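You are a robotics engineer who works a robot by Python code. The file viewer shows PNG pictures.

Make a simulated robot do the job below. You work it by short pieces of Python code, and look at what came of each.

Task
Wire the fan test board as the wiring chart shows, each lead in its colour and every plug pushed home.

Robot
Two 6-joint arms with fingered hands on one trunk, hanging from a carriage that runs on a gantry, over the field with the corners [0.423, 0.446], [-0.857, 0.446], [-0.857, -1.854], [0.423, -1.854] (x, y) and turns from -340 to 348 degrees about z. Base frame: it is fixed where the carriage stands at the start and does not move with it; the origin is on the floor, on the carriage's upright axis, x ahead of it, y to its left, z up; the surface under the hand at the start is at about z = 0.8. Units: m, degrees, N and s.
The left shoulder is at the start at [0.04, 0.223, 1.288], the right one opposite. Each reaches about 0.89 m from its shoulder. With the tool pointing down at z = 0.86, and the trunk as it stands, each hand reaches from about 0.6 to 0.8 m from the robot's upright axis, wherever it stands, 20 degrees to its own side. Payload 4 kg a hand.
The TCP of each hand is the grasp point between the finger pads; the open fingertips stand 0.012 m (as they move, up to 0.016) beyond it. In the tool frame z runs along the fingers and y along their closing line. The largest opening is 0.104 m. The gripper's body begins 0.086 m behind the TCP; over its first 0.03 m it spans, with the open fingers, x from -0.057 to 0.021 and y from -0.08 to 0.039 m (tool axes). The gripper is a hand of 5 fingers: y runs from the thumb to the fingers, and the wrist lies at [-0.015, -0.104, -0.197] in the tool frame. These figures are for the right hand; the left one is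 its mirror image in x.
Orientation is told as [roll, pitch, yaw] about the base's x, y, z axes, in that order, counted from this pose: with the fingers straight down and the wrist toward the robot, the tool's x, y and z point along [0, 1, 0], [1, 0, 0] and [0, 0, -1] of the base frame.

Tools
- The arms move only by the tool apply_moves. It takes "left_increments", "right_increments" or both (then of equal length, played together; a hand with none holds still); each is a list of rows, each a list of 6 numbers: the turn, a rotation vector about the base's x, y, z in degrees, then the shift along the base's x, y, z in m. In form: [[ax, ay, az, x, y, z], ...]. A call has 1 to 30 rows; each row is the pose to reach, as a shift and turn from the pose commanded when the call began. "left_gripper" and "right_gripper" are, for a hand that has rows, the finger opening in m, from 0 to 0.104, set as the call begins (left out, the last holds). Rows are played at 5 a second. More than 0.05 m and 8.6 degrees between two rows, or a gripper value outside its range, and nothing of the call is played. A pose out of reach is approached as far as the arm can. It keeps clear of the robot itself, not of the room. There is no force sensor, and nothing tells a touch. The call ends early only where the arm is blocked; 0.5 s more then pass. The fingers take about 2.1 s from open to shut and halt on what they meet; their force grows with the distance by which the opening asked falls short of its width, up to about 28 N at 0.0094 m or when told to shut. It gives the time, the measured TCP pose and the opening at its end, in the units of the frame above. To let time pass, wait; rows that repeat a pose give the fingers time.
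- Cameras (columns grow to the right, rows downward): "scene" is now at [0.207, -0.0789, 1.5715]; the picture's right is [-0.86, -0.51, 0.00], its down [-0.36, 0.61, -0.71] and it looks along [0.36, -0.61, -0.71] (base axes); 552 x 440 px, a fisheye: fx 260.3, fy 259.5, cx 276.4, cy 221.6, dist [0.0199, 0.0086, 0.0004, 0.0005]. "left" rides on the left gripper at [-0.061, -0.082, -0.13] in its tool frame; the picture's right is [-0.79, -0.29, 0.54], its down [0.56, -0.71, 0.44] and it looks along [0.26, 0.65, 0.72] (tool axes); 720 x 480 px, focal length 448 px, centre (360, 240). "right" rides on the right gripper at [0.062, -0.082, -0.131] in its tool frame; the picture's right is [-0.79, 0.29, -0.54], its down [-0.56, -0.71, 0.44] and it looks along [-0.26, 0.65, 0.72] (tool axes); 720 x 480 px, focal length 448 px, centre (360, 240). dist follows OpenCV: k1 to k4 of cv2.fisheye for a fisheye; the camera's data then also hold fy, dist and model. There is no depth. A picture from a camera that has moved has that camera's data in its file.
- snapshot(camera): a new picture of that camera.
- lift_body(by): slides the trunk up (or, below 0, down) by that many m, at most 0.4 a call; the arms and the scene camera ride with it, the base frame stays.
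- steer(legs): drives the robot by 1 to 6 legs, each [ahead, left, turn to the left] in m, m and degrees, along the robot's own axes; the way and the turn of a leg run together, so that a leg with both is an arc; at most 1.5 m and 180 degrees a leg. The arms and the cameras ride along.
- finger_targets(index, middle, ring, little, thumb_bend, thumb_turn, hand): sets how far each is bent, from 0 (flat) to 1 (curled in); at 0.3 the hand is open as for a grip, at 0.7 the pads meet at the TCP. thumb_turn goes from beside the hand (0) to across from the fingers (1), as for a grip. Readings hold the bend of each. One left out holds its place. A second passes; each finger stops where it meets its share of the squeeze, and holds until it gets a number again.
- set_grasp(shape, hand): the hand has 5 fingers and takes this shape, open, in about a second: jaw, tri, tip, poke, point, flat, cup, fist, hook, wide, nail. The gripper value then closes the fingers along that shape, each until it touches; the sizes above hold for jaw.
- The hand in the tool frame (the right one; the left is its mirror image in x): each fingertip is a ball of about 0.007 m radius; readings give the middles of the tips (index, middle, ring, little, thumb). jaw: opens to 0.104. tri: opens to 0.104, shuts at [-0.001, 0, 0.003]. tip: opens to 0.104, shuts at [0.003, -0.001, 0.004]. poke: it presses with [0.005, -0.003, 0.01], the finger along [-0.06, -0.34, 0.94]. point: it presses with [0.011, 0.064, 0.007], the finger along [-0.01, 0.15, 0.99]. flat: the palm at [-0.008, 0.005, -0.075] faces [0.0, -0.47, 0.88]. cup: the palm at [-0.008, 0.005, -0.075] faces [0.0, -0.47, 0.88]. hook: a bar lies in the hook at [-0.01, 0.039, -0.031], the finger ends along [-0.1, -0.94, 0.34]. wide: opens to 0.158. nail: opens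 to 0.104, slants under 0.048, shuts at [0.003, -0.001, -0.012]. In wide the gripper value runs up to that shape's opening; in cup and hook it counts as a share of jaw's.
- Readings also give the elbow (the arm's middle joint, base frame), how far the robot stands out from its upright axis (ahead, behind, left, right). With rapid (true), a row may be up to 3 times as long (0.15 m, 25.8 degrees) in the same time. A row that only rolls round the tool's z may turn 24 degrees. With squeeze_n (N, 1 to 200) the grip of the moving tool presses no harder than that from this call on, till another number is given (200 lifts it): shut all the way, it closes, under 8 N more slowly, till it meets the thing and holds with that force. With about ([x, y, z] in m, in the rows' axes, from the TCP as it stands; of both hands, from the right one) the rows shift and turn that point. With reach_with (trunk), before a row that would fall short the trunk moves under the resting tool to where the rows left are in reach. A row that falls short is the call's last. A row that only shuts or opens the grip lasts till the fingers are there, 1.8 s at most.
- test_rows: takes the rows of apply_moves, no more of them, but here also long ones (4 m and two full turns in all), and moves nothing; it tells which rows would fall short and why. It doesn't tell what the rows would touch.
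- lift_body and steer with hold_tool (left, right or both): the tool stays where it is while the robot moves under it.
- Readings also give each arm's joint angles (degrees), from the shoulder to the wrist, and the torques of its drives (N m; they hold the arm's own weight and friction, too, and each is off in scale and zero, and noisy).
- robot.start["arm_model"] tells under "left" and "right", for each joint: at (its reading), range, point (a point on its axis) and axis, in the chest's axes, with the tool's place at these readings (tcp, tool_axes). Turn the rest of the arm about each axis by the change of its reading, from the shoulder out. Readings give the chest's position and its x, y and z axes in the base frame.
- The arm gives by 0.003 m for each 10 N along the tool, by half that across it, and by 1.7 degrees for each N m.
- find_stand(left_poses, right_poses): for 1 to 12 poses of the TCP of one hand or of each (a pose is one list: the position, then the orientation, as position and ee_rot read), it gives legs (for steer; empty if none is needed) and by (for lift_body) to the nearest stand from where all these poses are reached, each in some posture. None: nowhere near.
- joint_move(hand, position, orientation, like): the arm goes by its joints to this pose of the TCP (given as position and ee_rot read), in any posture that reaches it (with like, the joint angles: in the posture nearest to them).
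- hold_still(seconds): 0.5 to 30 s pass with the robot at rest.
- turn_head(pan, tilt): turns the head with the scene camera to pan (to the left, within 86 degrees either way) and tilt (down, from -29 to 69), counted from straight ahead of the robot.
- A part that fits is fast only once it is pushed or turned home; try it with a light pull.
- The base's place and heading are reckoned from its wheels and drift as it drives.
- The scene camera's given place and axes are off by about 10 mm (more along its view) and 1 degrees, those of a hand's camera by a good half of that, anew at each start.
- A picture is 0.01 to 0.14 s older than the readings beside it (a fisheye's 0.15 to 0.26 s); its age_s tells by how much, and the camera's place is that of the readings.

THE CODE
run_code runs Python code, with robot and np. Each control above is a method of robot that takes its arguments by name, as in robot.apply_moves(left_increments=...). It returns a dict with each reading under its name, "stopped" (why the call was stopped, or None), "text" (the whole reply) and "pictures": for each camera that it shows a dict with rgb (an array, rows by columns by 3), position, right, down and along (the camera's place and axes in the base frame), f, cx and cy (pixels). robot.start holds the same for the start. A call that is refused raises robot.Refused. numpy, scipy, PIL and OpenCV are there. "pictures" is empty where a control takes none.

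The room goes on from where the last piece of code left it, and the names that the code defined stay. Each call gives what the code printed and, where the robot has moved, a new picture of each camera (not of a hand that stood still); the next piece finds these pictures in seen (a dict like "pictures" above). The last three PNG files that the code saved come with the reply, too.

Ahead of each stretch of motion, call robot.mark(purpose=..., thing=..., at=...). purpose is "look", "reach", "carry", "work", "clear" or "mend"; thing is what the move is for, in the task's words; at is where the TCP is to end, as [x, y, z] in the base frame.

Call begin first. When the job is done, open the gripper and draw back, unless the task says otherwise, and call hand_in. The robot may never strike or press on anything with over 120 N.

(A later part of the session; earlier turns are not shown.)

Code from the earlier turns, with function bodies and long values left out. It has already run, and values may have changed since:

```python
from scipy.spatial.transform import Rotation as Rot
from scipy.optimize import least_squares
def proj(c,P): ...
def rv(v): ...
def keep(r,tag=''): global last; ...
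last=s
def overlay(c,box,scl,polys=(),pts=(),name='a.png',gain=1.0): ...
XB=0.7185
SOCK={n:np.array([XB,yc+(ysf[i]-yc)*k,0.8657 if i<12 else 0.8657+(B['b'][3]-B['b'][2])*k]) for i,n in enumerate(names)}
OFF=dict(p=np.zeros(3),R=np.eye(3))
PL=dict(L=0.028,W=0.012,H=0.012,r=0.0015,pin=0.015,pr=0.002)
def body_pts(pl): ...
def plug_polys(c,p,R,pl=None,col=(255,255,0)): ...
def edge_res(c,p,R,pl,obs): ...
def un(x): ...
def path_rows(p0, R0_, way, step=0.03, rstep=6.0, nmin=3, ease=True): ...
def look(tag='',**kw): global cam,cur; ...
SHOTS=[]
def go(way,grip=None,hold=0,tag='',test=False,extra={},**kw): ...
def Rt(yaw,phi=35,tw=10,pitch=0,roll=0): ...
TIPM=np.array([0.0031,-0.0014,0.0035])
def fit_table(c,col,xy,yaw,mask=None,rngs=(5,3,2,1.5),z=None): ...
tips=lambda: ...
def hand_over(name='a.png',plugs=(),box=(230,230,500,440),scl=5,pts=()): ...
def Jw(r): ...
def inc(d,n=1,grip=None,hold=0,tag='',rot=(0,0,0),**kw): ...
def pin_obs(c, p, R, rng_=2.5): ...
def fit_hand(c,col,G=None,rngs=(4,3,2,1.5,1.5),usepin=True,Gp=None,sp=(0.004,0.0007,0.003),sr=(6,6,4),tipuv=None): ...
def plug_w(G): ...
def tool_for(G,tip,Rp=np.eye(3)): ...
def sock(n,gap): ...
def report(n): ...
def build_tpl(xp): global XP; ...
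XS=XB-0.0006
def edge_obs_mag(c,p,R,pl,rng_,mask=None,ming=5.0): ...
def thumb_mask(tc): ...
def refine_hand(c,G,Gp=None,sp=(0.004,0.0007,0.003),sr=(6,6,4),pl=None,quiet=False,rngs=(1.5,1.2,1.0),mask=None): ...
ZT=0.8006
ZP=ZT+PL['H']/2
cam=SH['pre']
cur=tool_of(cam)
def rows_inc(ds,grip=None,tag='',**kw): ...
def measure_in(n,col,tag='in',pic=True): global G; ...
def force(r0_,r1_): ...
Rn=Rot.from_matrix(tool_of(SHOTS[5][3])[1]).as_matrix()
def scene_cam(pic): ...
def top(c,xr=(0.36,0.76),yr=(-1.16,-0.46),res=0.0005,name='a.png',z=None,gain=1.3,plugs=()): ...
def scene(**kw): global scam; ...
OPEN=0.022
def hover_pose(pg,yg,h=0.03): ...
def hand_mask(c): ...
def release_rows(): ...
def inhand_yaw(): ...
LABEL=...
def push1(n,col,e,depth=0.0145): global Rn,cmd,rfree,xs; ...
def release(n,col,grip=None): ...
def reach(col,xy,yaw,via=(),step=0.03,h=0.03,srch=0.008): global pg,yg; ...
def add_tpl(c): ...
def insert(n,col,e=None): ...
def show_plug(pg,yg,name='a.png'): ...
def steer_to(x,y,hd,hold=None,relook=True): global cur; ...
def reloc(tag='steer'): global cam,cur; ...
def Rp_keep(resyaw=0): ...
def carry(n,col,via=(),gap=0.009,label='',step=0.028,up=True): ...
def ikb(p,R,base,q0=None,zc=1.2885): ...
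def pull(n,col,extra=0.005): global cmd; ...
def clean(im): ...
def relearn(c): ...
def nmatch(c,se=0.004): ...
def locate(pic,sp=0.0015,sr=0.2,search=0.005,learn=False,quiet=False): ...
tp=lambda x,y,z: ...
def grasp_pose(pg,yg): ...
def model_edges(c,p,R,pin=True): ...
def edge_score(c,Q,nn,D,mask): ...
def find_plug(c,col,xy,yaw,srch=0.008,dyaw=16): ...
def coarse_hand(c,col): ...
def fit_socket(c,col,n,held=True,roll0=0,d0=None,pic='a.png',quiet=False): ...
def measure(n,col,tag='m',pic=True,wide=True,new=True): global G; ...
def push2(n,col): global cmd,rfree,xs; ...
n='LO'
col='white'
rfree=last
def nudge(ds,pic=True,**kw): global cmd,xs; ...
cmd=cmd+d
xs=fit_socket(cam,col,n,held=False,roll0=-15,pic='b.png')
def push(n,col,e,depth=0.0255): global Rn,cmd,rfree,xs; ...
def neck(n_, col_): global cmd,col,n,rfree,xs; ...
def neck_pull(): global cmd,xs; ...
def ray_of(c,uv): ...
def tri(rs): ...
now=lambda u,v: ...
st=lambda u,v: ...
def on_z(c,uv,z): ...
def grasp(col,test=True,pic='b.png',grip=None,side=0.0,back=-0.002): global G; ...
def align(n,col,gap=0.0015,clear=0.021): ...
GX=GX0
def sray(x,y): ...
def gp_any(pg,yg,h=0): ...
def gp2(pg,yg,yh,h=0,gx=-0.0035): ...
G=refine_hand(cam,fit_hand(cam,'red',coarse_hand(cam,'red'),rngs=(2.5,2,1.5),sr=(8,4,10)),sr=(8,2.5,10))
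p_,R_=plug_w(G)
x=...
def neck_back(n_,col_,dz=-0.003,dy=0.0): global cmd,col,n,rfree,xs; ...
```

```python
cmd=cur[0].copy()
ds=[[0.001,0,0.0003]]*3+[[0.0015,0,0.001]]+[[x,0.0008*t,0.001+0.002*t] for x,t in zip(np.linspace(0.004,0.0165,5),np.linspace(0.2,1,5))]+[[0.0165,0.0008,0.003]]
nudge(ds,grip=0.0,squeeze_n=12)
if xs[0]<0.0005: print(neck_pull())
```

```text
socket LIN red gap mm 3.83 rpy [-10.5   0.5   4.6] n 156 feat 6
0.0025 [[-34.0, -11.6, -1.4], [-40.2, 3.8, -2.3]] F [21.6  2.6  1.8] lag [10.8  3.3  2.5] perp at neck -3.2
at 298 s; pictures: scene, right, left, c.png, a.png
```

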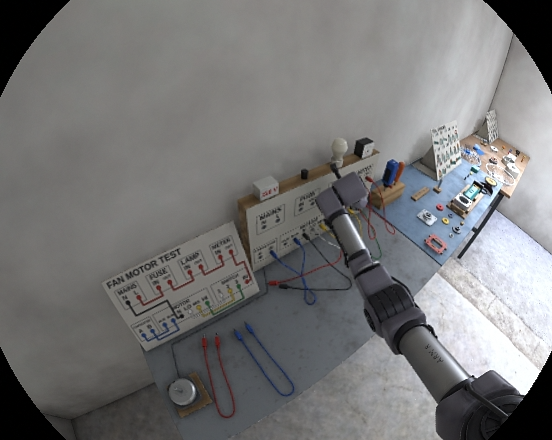

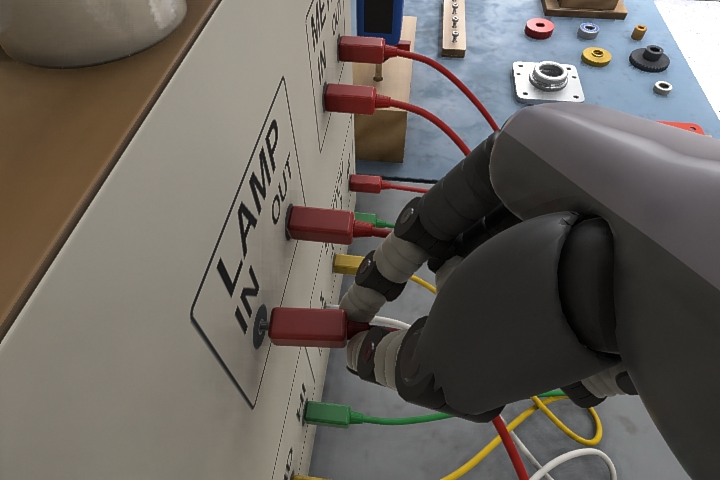

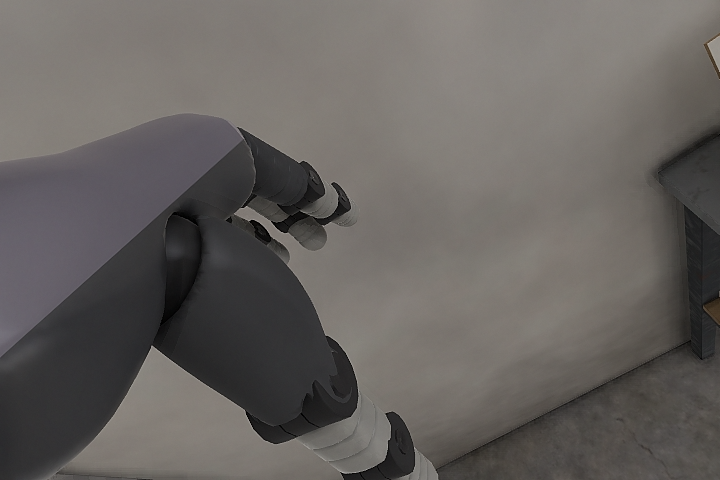

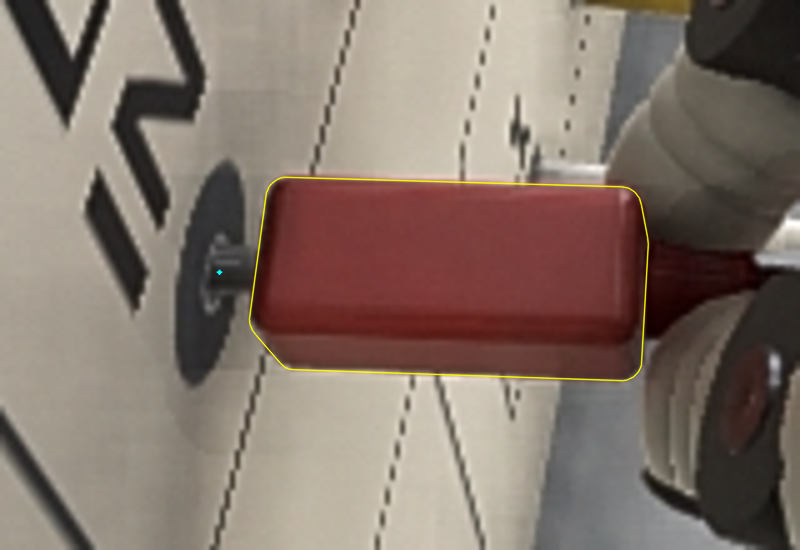

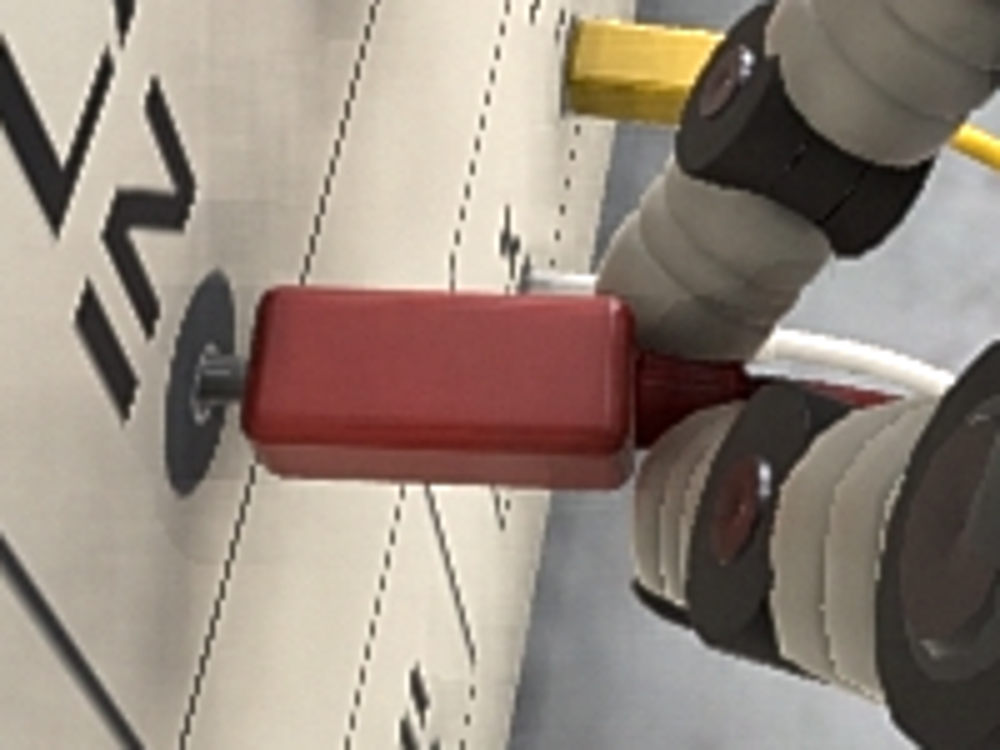

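```python
nudge([[0,0.0015,0],[0,0.003,0],[0,0.0042,0.0003],[0,0.0042,0.0003]])
```

```text
socket LIN red gap mm -0.51 rpy [-9.3 -3.1  2.1] n 159 feat 4
0.002 [[-32.2, -9.8, -0.8], [-36.9, 7.0, -2.2]] F [14.   5.8  2.3] lag [7.9 3.9 2.4] perp at neck -0.4
at 299 s; pictures: scene, right, c.png, a.png
```

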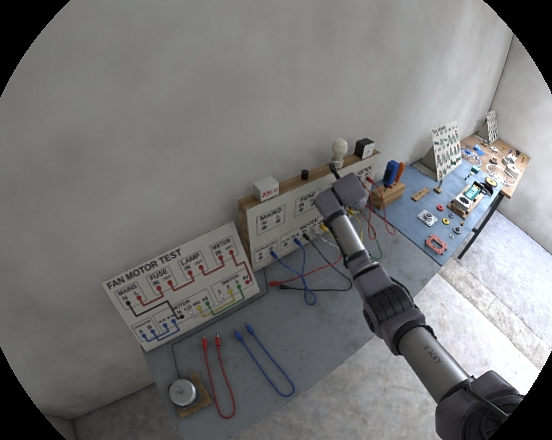

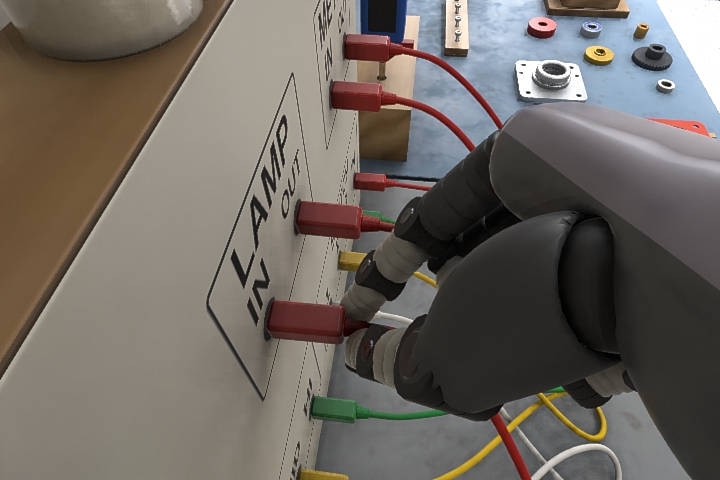

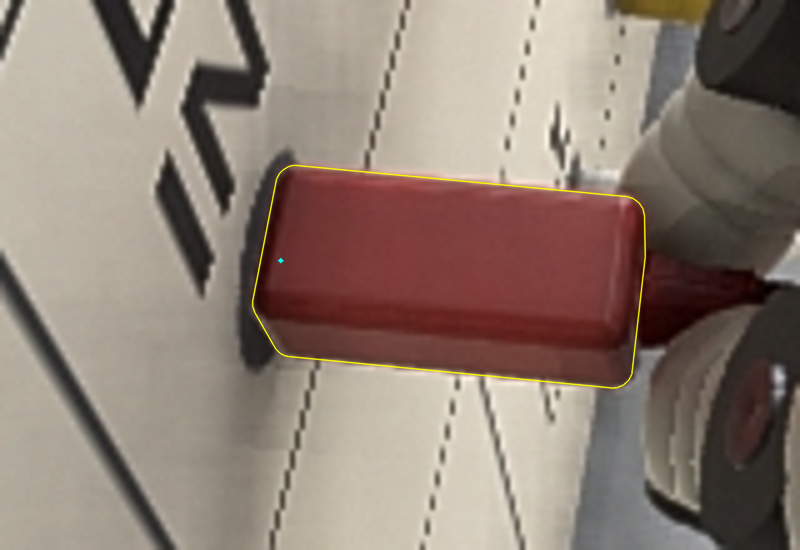

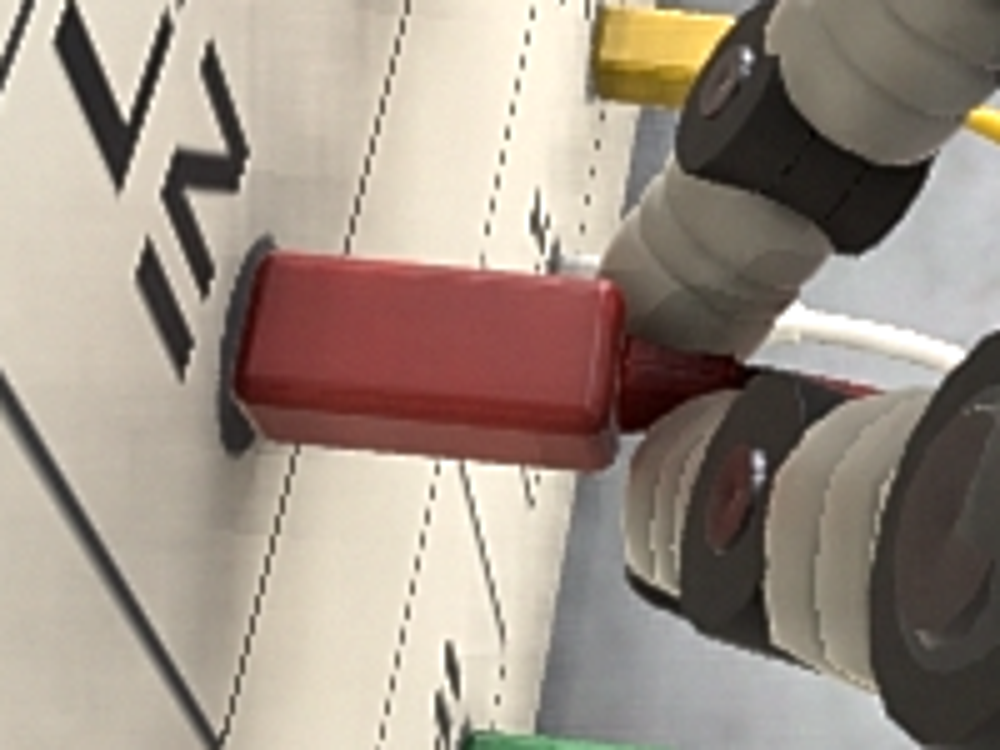

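```python
if neck_pull():
    release('LIN','red')
    scene(name='a.png',xr=(0.46,0.74),yr=(-0.78,-0.44),res=0.0003)
```

```text
pull F [-2.8  2.9  2.7]
socket LIN red gap mm -0.07 rpy [-9.3  1.7 -0.8] n 163 feat 6
socket LIN red gap mm -0.07 rpy [-7.8 -1.2 -1.1] n 143 feat 11
at 301 s; pictures: scene, right, b.png, c.png, a.png
```

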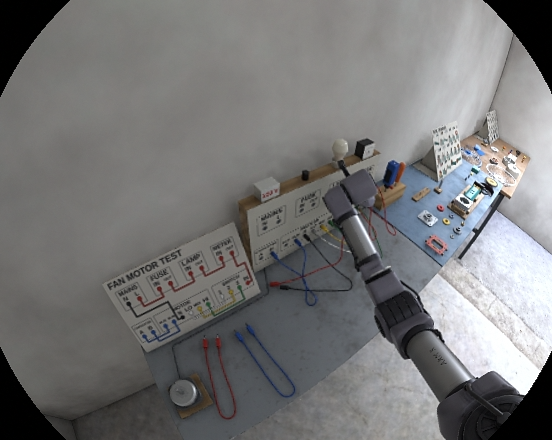

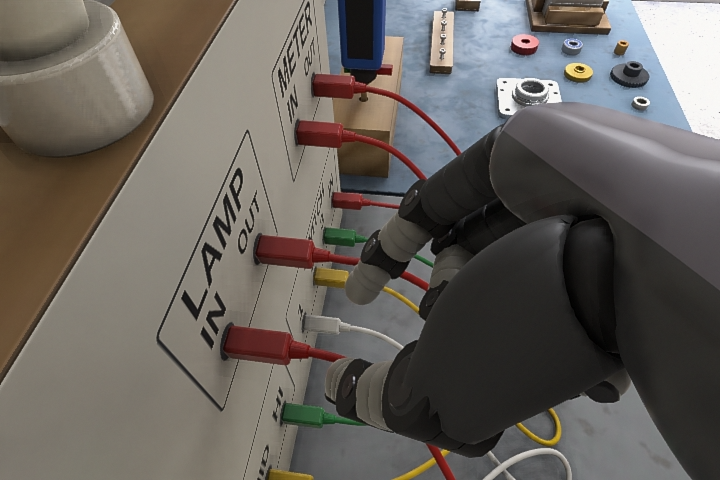

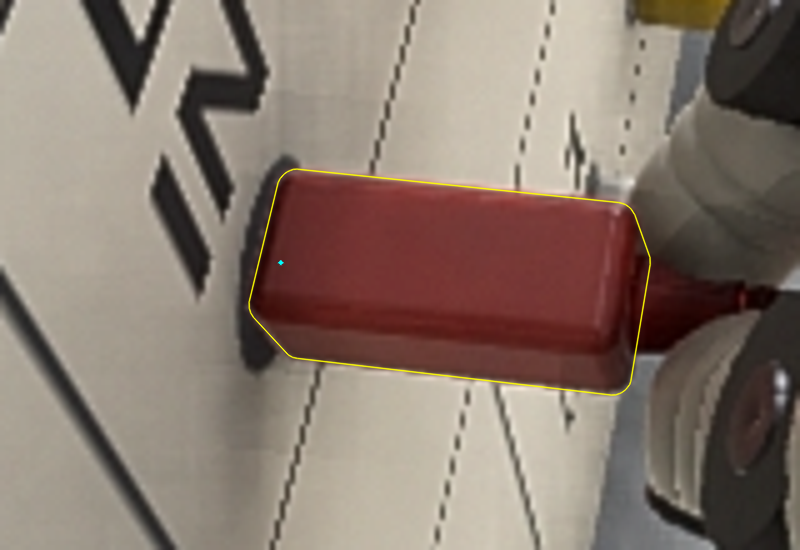

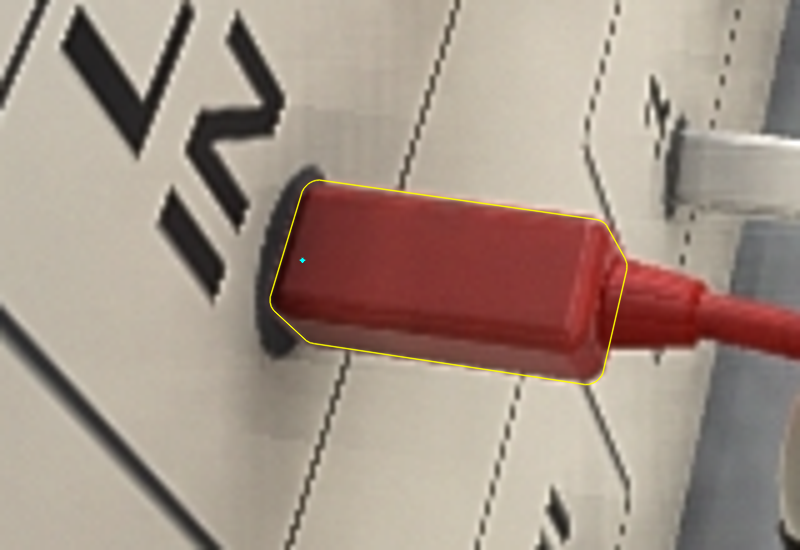

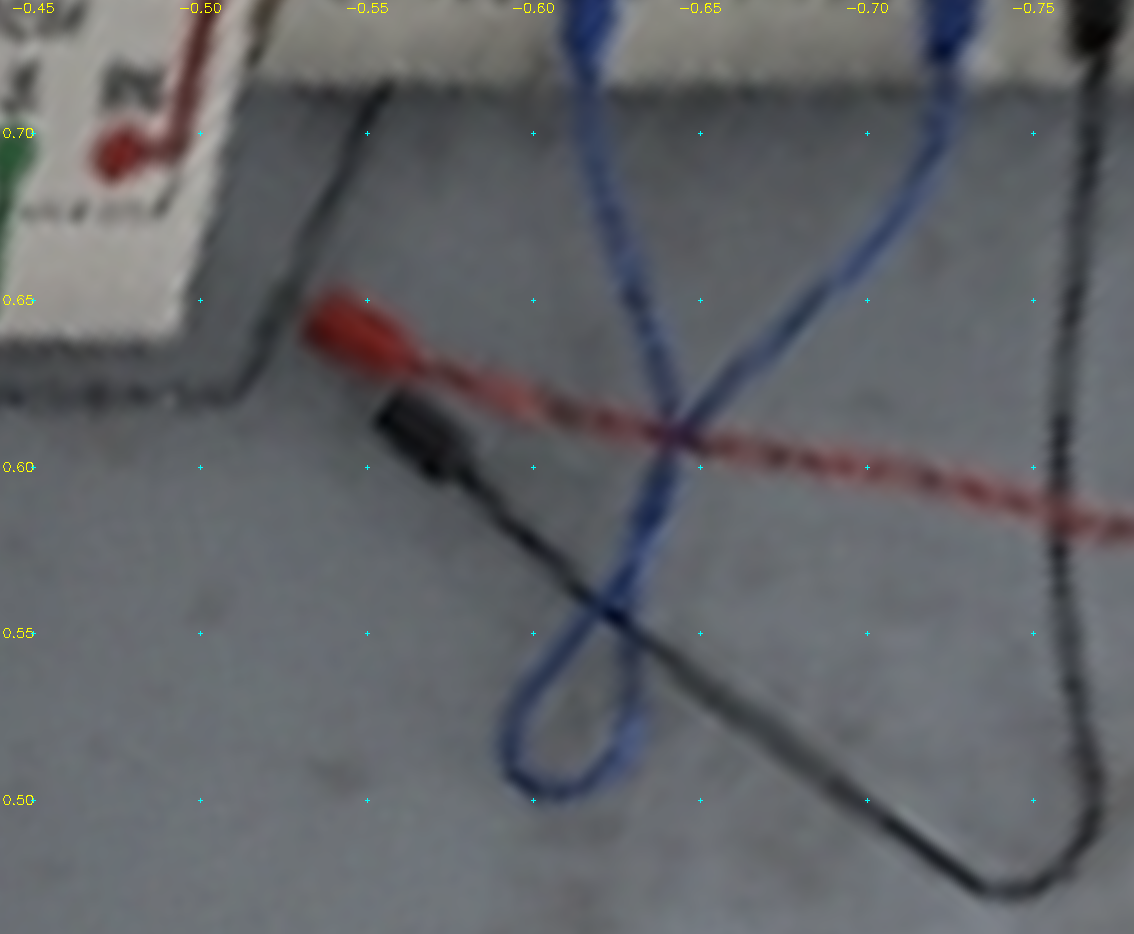

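```python
pg=np.array([0.640,-0.545,ZP]); yg=63
robot.mark(purpose='reach',thing='red lead plug',at=gp2(pg,yg,45)[0].tolist())
go([(np.array([0.605,-0.73,1.02]),Rt(18)),(np.array([0.605,-0.59,0.925]),Rt(40)),gp2(pg,yg,45,0.035)],step=0.03,rstep=7,test=True,grip=OPEN)
look('hover'); top(cam,xr=(0.58,0.72),yr=(-0.62,-0.48),res=0.0002,name='b.png')
pg,yg=find_plug(cam,'red',pg,yg,0.008); show_plug(pg,yg)
```

```text
locate n=12/12 rms 0.14 shift mm [2.4 0.5 0.2] deg [-0.04 -0.12  0.01] sd [0.4  0.3  0.34] ['A', 'AUX']
plug red [ 0.6405 -0.5442 59.7044] n 109 med 0.28
at 305 s; pictures: scene, right, b.png, a.png
```

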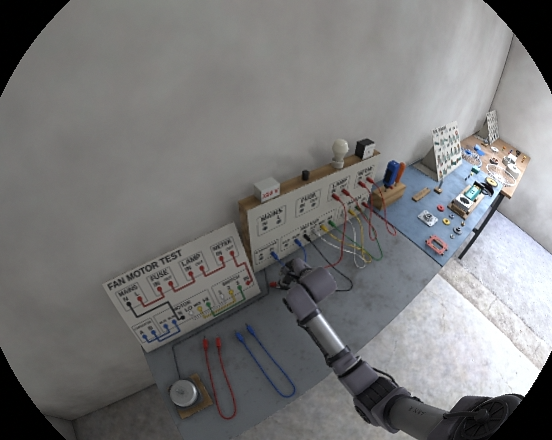

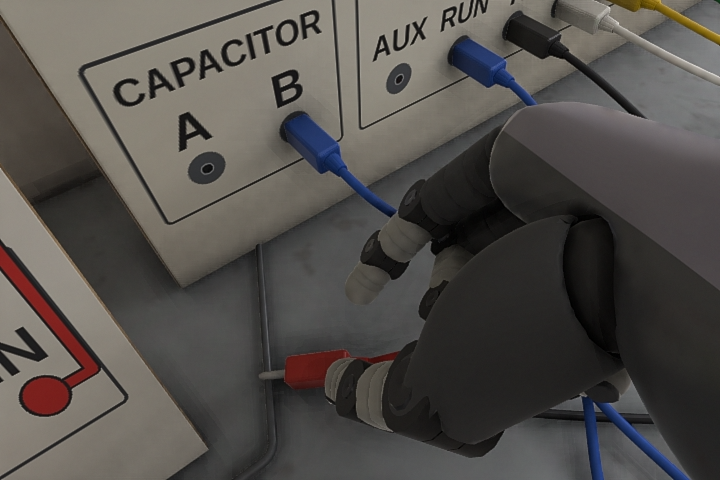

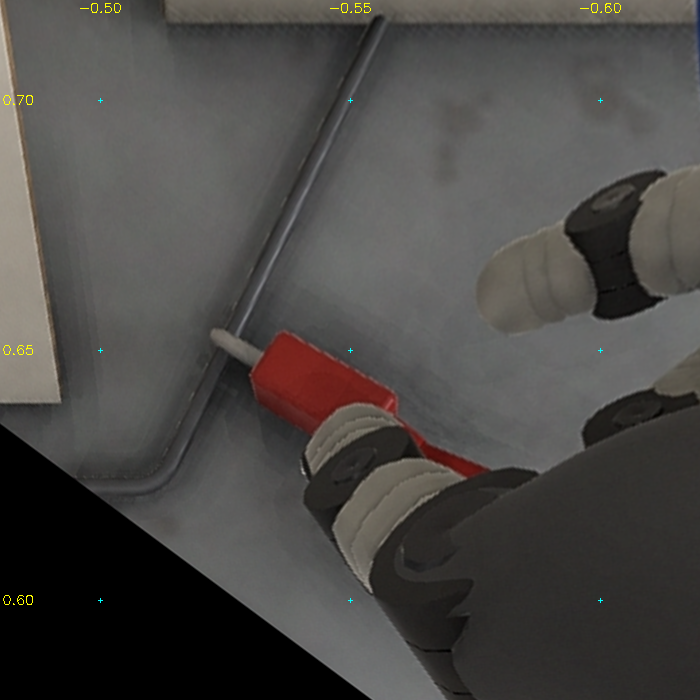

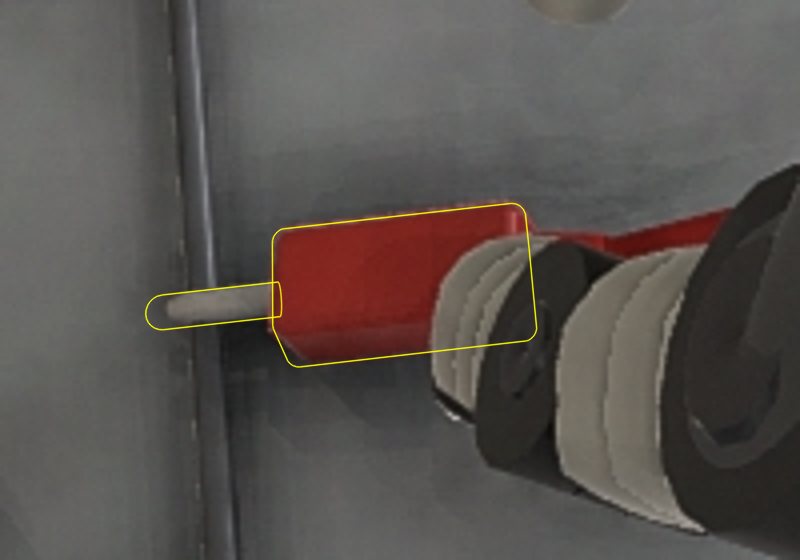

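```python
def fit_tilt(c,col,pg,yg,name='a.png'):
    mask=hand_mask(c); out=[]
    def un(x):
        R=Rot.from_euler('xyz',[x[4],x[3],x[2]],degrees=True).as_matrix(); B=body_pts(PL)@R.T
        return np.array([x[0],x[1],ZT-B[:,2].min()]),R
    for pt0 in (0,8,16):
        x=np.array([pg[0],pg[1],yg,pt0+0.1,0.1])
        for rg_ in (2.5,2,1.5,1.2):
            p,R=un(x); o=edge_obs_mag(c,p,R,PL,rg_,mask); po,tp=pin_obs(c,p,R,rg_)
            def f(x):
                p,R=un(x); res=[edge_res(c,p,R,PL,o)/0.4]
                if po: res.append(((proj(c,np.array([[q[0],0,0] for q in po])@R.T+p)-np.array([q[1] for q in po]))*np.array([q[2] for q in po])).sum(1)/0.3)
                if tp[2]>3: res.append([(proj(c,p+R[:,0]*(PL['L']/2+PL['pin']-PL['pr']))[0]-tp[0])@tp[1]/0.2])
                r=np.concatenate(res); return np.r_[np.sign(r)*np.sqrt(np.log1p(r**2)),x[4]/8]
            r=least_squares(f,x,x_scale=[1e-3,1e-3,1,1,1]); x=r.x
        print(np.round(x,4),np.round(un(x)[0][2],4),'cost/n %.3f'%(r.cost/len(o)),len(o),len(po),tp[2]); out.append((r.cost/len(o),x))
    x=min(out,key=lambda t:t[0])[1]; p,R=un(x); u=proj(c,p)[0].astype(int)
    overlay(c,(u[0]-80,u[1]-50,u[0]+80,u[1]+50),6,plug_polys(c,p,R),name=name,gain=1.8); return p,R
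pt_,Rt_=fit_tilt(cam,'red',pg,yg)
u=proj(cam,pg)[0].astype(int); overlay(cam,(u[0]-80,u[1]-50,u[0]+80,u[1]+50),6,[],name='b.png',gain=2.0)
c9=SHOTS[99][3]; print(on_z(c9,(30,318),ZP),on_z(c9,(90,293),ZP))
print(last['stopped'],np.round(cur[0],4),np.round(gp2(np.array([0.640,-0.545,ZP]),63,45,0.035)[0],4))
```

```text
[ 0.639  -0.5442 53.7608 14.1639 -5.2132] 0.8098 cost/n 0.157 114 7 30.110462
[ 0.639  -0.5442 53.7153 14.2848 -5.246 ] 0.8098 cost/n 0.155 114 7 30.079502
[ 0.639  -0.5442 53.7186 14.2714 -5.2407] 0.8098 cost/n 0.155 114 7 30.081097
[ 0.631  -0.5501  0.8065] [ 0.6083 -0.5646  0.8065]
None [ 0.6274 -0.5632  0.8444] [ 0.6258 -0.5619  0.8454]
at 305 s; pictures: a.png, b.png
```

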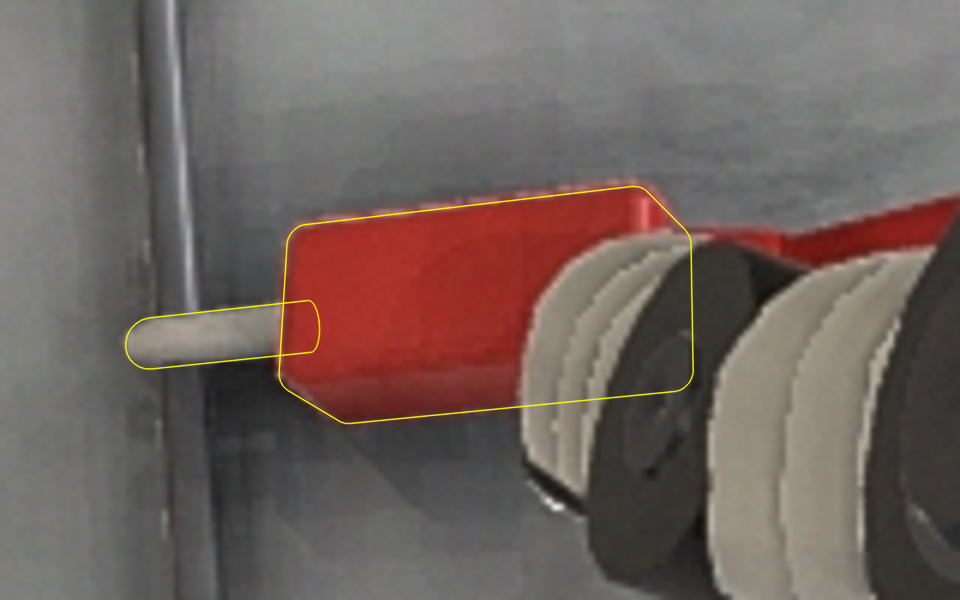

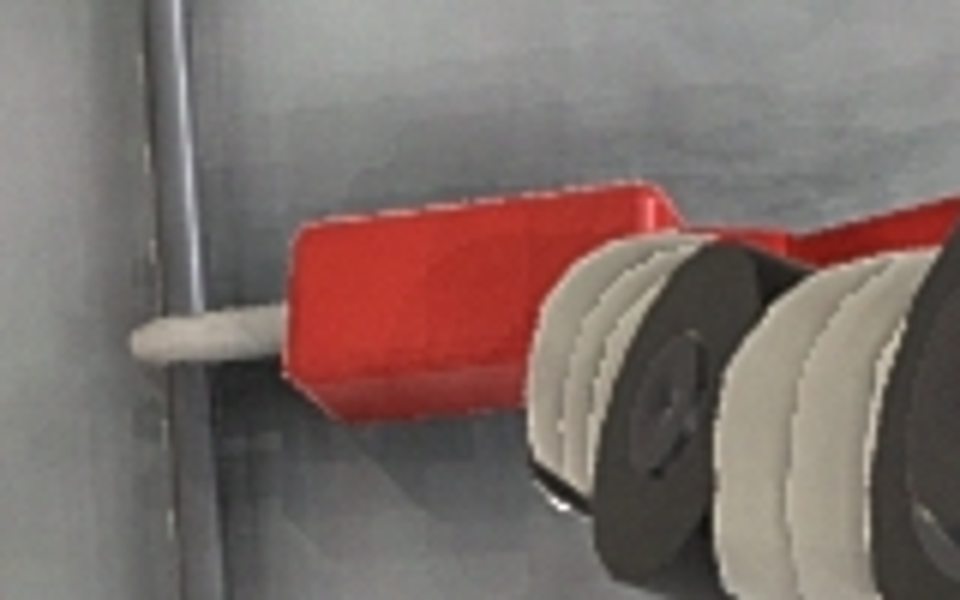

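```python
def pose_tilt(p,R,yaw,pitch):
    Rh=rv([0,0,yaw])@rv([0,pitch,0])@Rt(2.5); return p+R@[GX,0,0.002]-Rh@TIPM,Rh
pgr,Rh=pose_tilt(pt_,Rt_,50,12)
go([(pgr+[-0.001,-0.001,0.013],Rh),(pgr,Rh)],step=0.009,rstep=4,test=True)
look('down'); pt_,Rt_=fit_tilt(cam,'red',pt_,54)
print(np.round((tips()-pt_)@Rt_*1e3,1)); e=pt_+Rt_@[GX,0,0.002]-cur[1]@TIPM-cur[0]; print(np.round(e*1e3,1))
```

```text
locate n=3/3 rms 0.09 shift mm [2.2 0.7 0.4] deg [ 0.03 -0.06  0.06] sd [0.57 0.33 0.54] ['A', 'AUX']
[ 0.6389 -0.5448 55.393  11.8787 -1.5629] 0.8091 cost/n 0.293 142 7 48.243404
[ 0.6389 -0.5448 55.3655 11.8996 -1.5148] 0.8091 cost/n 0.293 143 7 48.589664
[ 0.6389 -0.5448 55.3717 11.9286 -1.515 ] 0.8091 cost/n 0.288 145 7 48.713745
[[ -3.9 -17.7   4. ]
 [ -3.2  19.2   5.4]]
[-0.1 -1.5 -2.2]
at 307 s; pictures: scene, right, a.png
```

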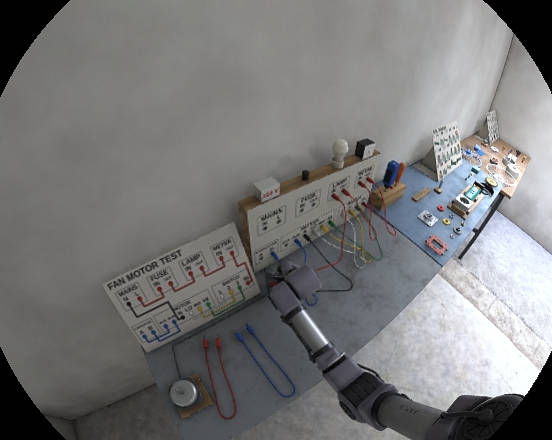

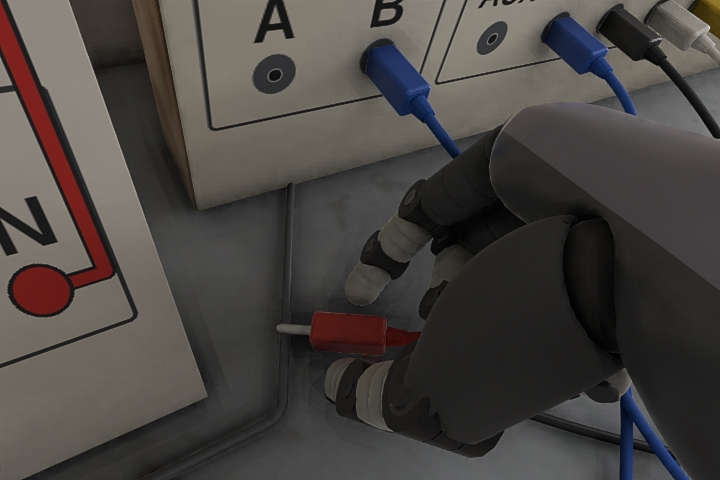

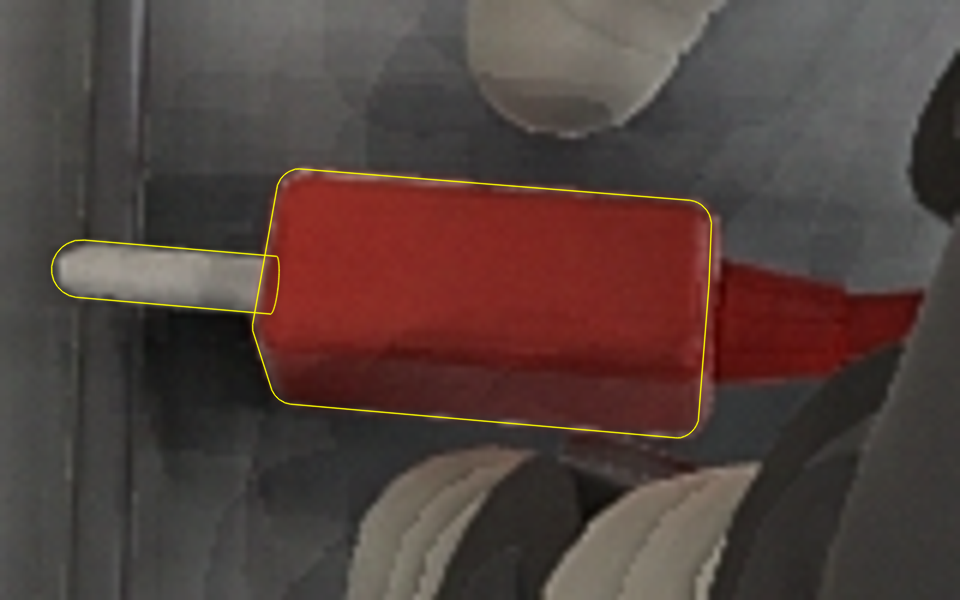

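```python
e=np.array([0.0003,-0.0010,-0.0016])
rows_inc([e]*4,grip=0.0,squeeze_n=12)
look('pinch',quiet=True); dd=np.linalg.norm(np.diff(tips(),axis=0)); print('w',last['right_gripper_width'],dd)
G=refine_hand(cam,fit_hand(cam,'red',coarse_hand(cam,'red'),rngs=(2.5,2,1.5),sr=(8,4,10)),sr=(8,2.5,10))
p_,R_=plug_w(G); tp=(tips()-p_)@R_; print(np.round(tp*1e3,1)); hand_over(plugs=[plug_w(G)],box=(230,270,420,400),scl=4,name='b.png')
if 0.018<dd<0.025 and tp[:,2].mean()<0.0042:
    c_=cur[0]; R0_=cur[1]
    robot.mark(purpose='carry',thing='red lead plug to FUSE OUT',at=tool_for(G,sock('FOUT',0.009))[0].tolist())
    pf,Rf=tool_for(G,sock('FOUT',0.009),Rp_keep(np.clip(inhand_yaw()*0.4,0,4)))
    go([(c_+[-0.006,-0.002,0.022],R0_),(np.array([0.605,-0.565,0.91]),Rt(38,phi=29)),(np.array([0.59,-0.65,0.995]),Rt(18)),(np.array([0.625,-0.742,1.012]),Rt(3)),(pf+[-0.015,0,0.002],Rf),(pf,Rf)],step=0.028,rstep=7,test=True,hold=1)
    e=measure('FOUT','red','pre'); p_,R_=plug_w(G); print(np.round((tips()-p_)@R_*1e3,1))
    scene(name='c.png',xr=(0.36,0.76),yr=(-0.9,-0.3),res=0.0005)
```

```text
w 0.0062 0.020639767440550284
in hand red mm [-3.1  0.8  0.3] deg(roll,pitch,yaw) [-11.5  -0.8  13.5] tip mm [-3.9  7.3  0. ] sd tip [0.11 0.23 0.58] sd rot [1.  0.8 0.3] n 53 7 med 0.44
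refined mm [-2.7  0.2 -0.7] rpy [-14.3  -1.2  14.1] tip mm [-3.6  7.1 -1. ] sd tip [0.16 0.35 0.89] n 83 7 med 0.57 tipres 0.9
[[ -3.5 -10.2   1.5]
 [ -2.8  10.1   4.8]]
locate n=12/12 rms 0.20 shift mm [1.3 1.1 0.2] deg [0.1  0.05 0.11] sd [0.21 0.19 0.22] ['FOUT']
in hand red mm [-3.6  0.6 -1.2] deg(roll,pitch,yaw) [-2.6 -0.3 17.8] tip mm [-5.   9.2 -1.3] sd tip [0.08 0.25 0.6 ] sd rot [1.6 0.8 0.4] n 50 7 med 0.54
refined mm [-3.6  0.5 -0.5] rpy [-10.3   1.7  17.7] tip mm [-4.9  8.9 -2. ] sd tip [0.08 0.21 0.53] n 88 7 med 0.32 tipres -0.2
tip - socket mm [-12.35   0.56  -2.64] plug rpy [-9.5  2.6  7.3]
camera to board 45.8 mm
[[ -3.5 -10.3   1.8]
 [ -3.3  10.7   2.9]]
at 312 s; pictures: scene, right, b.png, a.png, c.png
```

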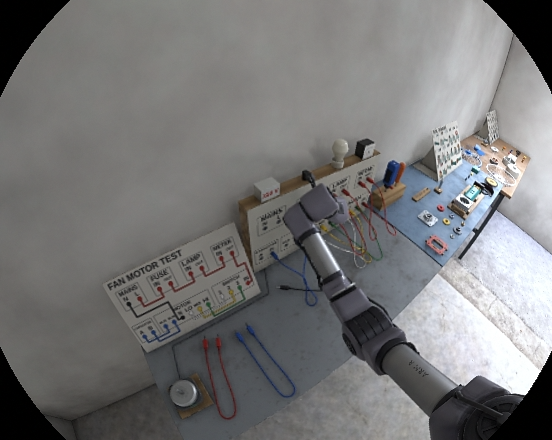

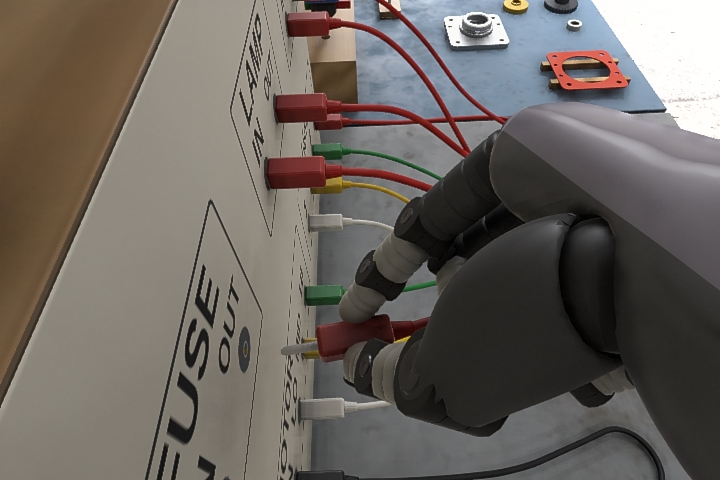

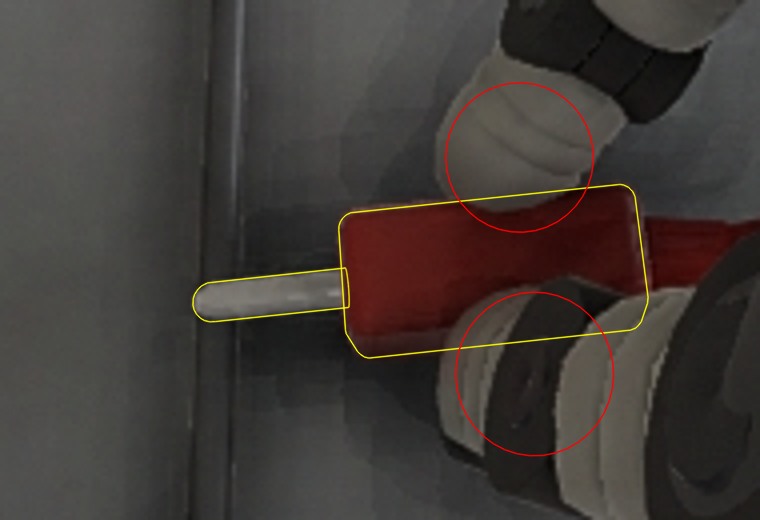

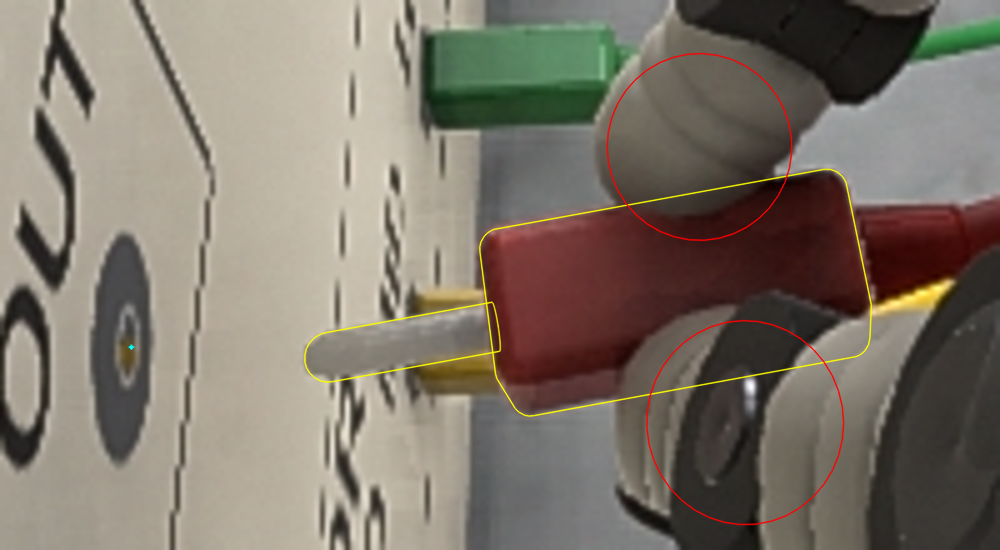

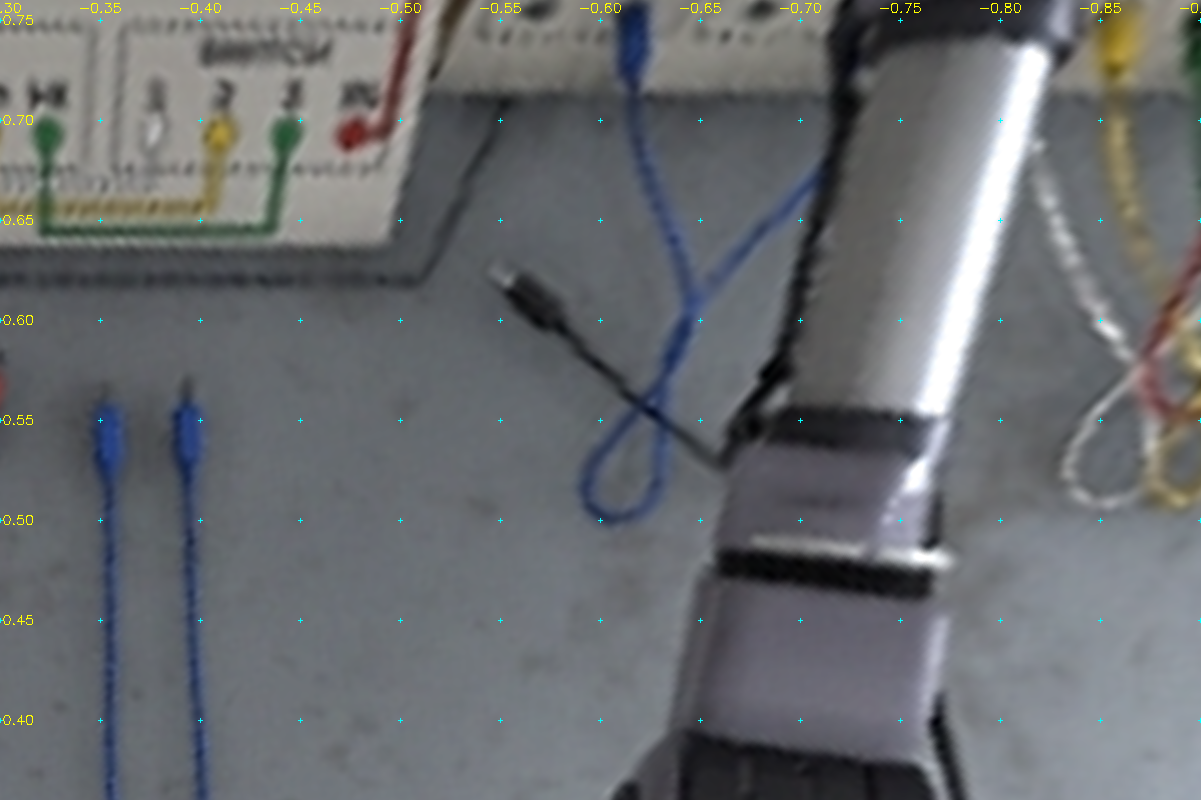

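```python
print('board top',on_z(cam,(172,0),0)[2] if False else [np.round((lambda p,d:p+d*(XB-p[0])/d[0])(*ray_of(cam,uv)),3) for uv in [(178,0),(0,405)]], cam['position'])
e=align('FOUT','red',clear=0.014); p_,R_=plug_w(G); print(np.round((tips()-p_)@R_*1e3,1))
```

```text
board top [array([ 0.718, -0.811,  1.099]), array([ 0.718, -0.708,  1.1  ])] [ 0.6727 -0.6898  1.1546]
aim yaw 1.0 pitch -0.5 clear 14.2
locate n=9/9 rms 0.25 shift mm [-0.3  0.7 -0.3] deg [0.1  0.07 0.06] sd [0.26 0.26 0.29] ['FOUT']
in hand red mm [-3.5  0.9 -0.9] deg(roll,pitch,yaw) [-0.8  1.7 16.3] tip mm [-4.7  8.8 -1.8] sd tip [0.1  0.27 0.64] sd rot [1.9 1.5 0.8] n 54 7 med 0.68
refined mm [-3.6  0.6 -0.2] rpy [-10.    2.2  17.2] tip mm [-4.8  8.8 -2. ] sd tip [0.08 0.19 0.47] n 83 7 med 0.49 tipres 0.3
tip - socket mm [-1.76 -0.03  1.08] plug rpy [-9.4  0.3  0.5]
camera to board 35.3 mm
[[ -3.5 -10.4   1.6]
 [ -3.5  10.6   2.6]]
at 313 s; pictures: scene, right, a.png
```

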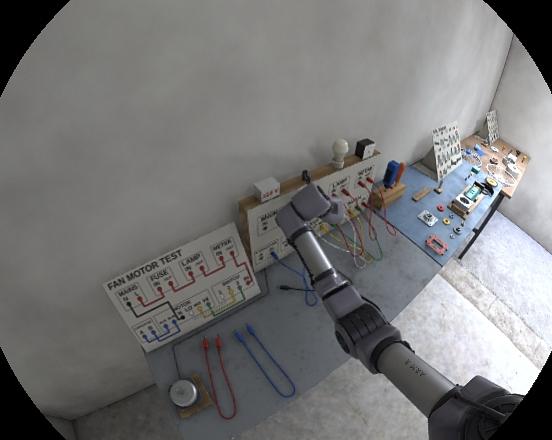

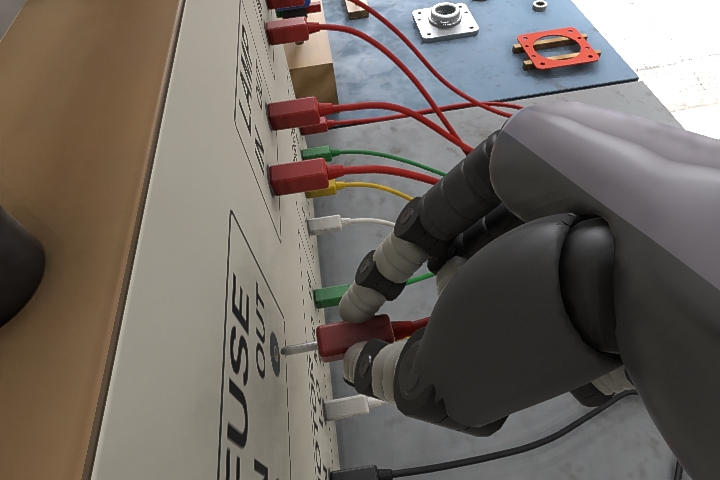

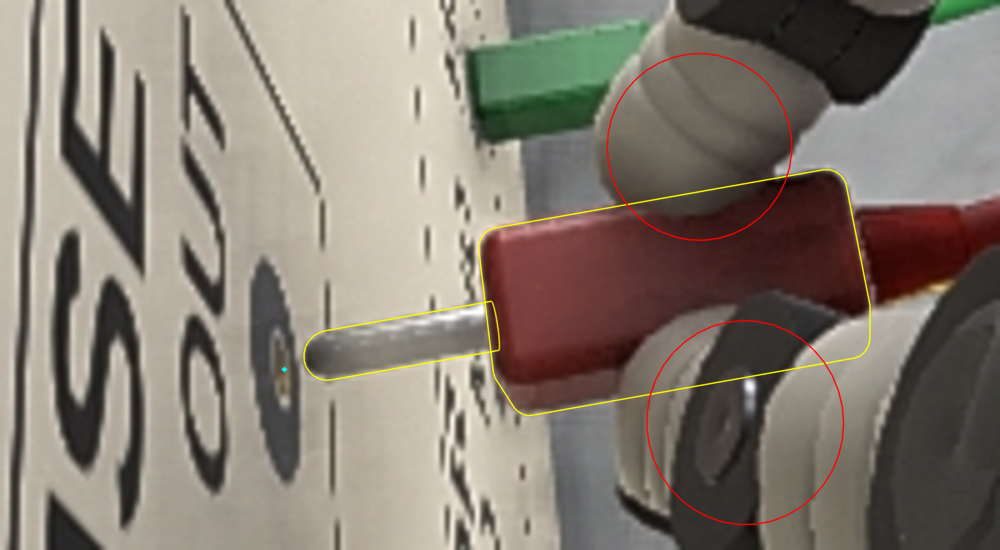

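```python
def push(n,col,e,depth=0.0250,zc=0.0011,yc=0.0026):
    global rfree,cmd,Rn,xs
    rfree=last; Rn=cur[1].copy(); dy,dz=-e[1],-e[2]; x0=-e[0]; a=plug_w(G)[1][:,0]; oy,oz=0.034*a[1],0.034*a[2]*0.6
    sm=lambda d:np.clip((d-0.002)/0.010,0,1)
    ds=[[min(x0,0.0005),dy,dz],[x0+0.001,dy,dz]]+[[x0+d,dy+yc*d/0.0255+oy*sm(d),dz+zc*d/0.0255+oz*sm(d)] for d in np.linspace(0.004,depth,7)]
    cmd=cur[0]+ds[-1]; roll=Rot.from_matrix(plug_w(G)[1]).as_euler('xyz',degrees=True)[0]
    rows_inc(ds); print('F',force(rfree,last))
    look('in',quiet=True); xs=fit_socket(cam,col,n,roll0=roll-2); print('camera to board %.1f mm'%((XB-cam['position'][0])*1e3),'lag',np.round((cmd-cur[0])*1e3,1),'tips',np.round((tips()-sock(n,0))*1e3,1).tolist()); return xs
x=push('FOUT','red',e)
if x[0]<0.0004: x=pull('FOUT','red')
```

```text
F [14.1  1.  -2.2]
socket FOUT red gap mm -0.08 rpy [-9.9 -0.  -0.2] n 78 feat 3
camera to board 14.1 mm lag [7.2 1.1 0.4] tips [[-13.6, -9.6, 3.5], [-14.0, 10.4, 0.5]]
socket FOUT red gap mm -0.10 rpy [-12.1   1.6  -3.1] n 81 feat 5
pull F [-2.   2.   0.2]
at 316 s; pictures: scene, right, a.png, b.png
```

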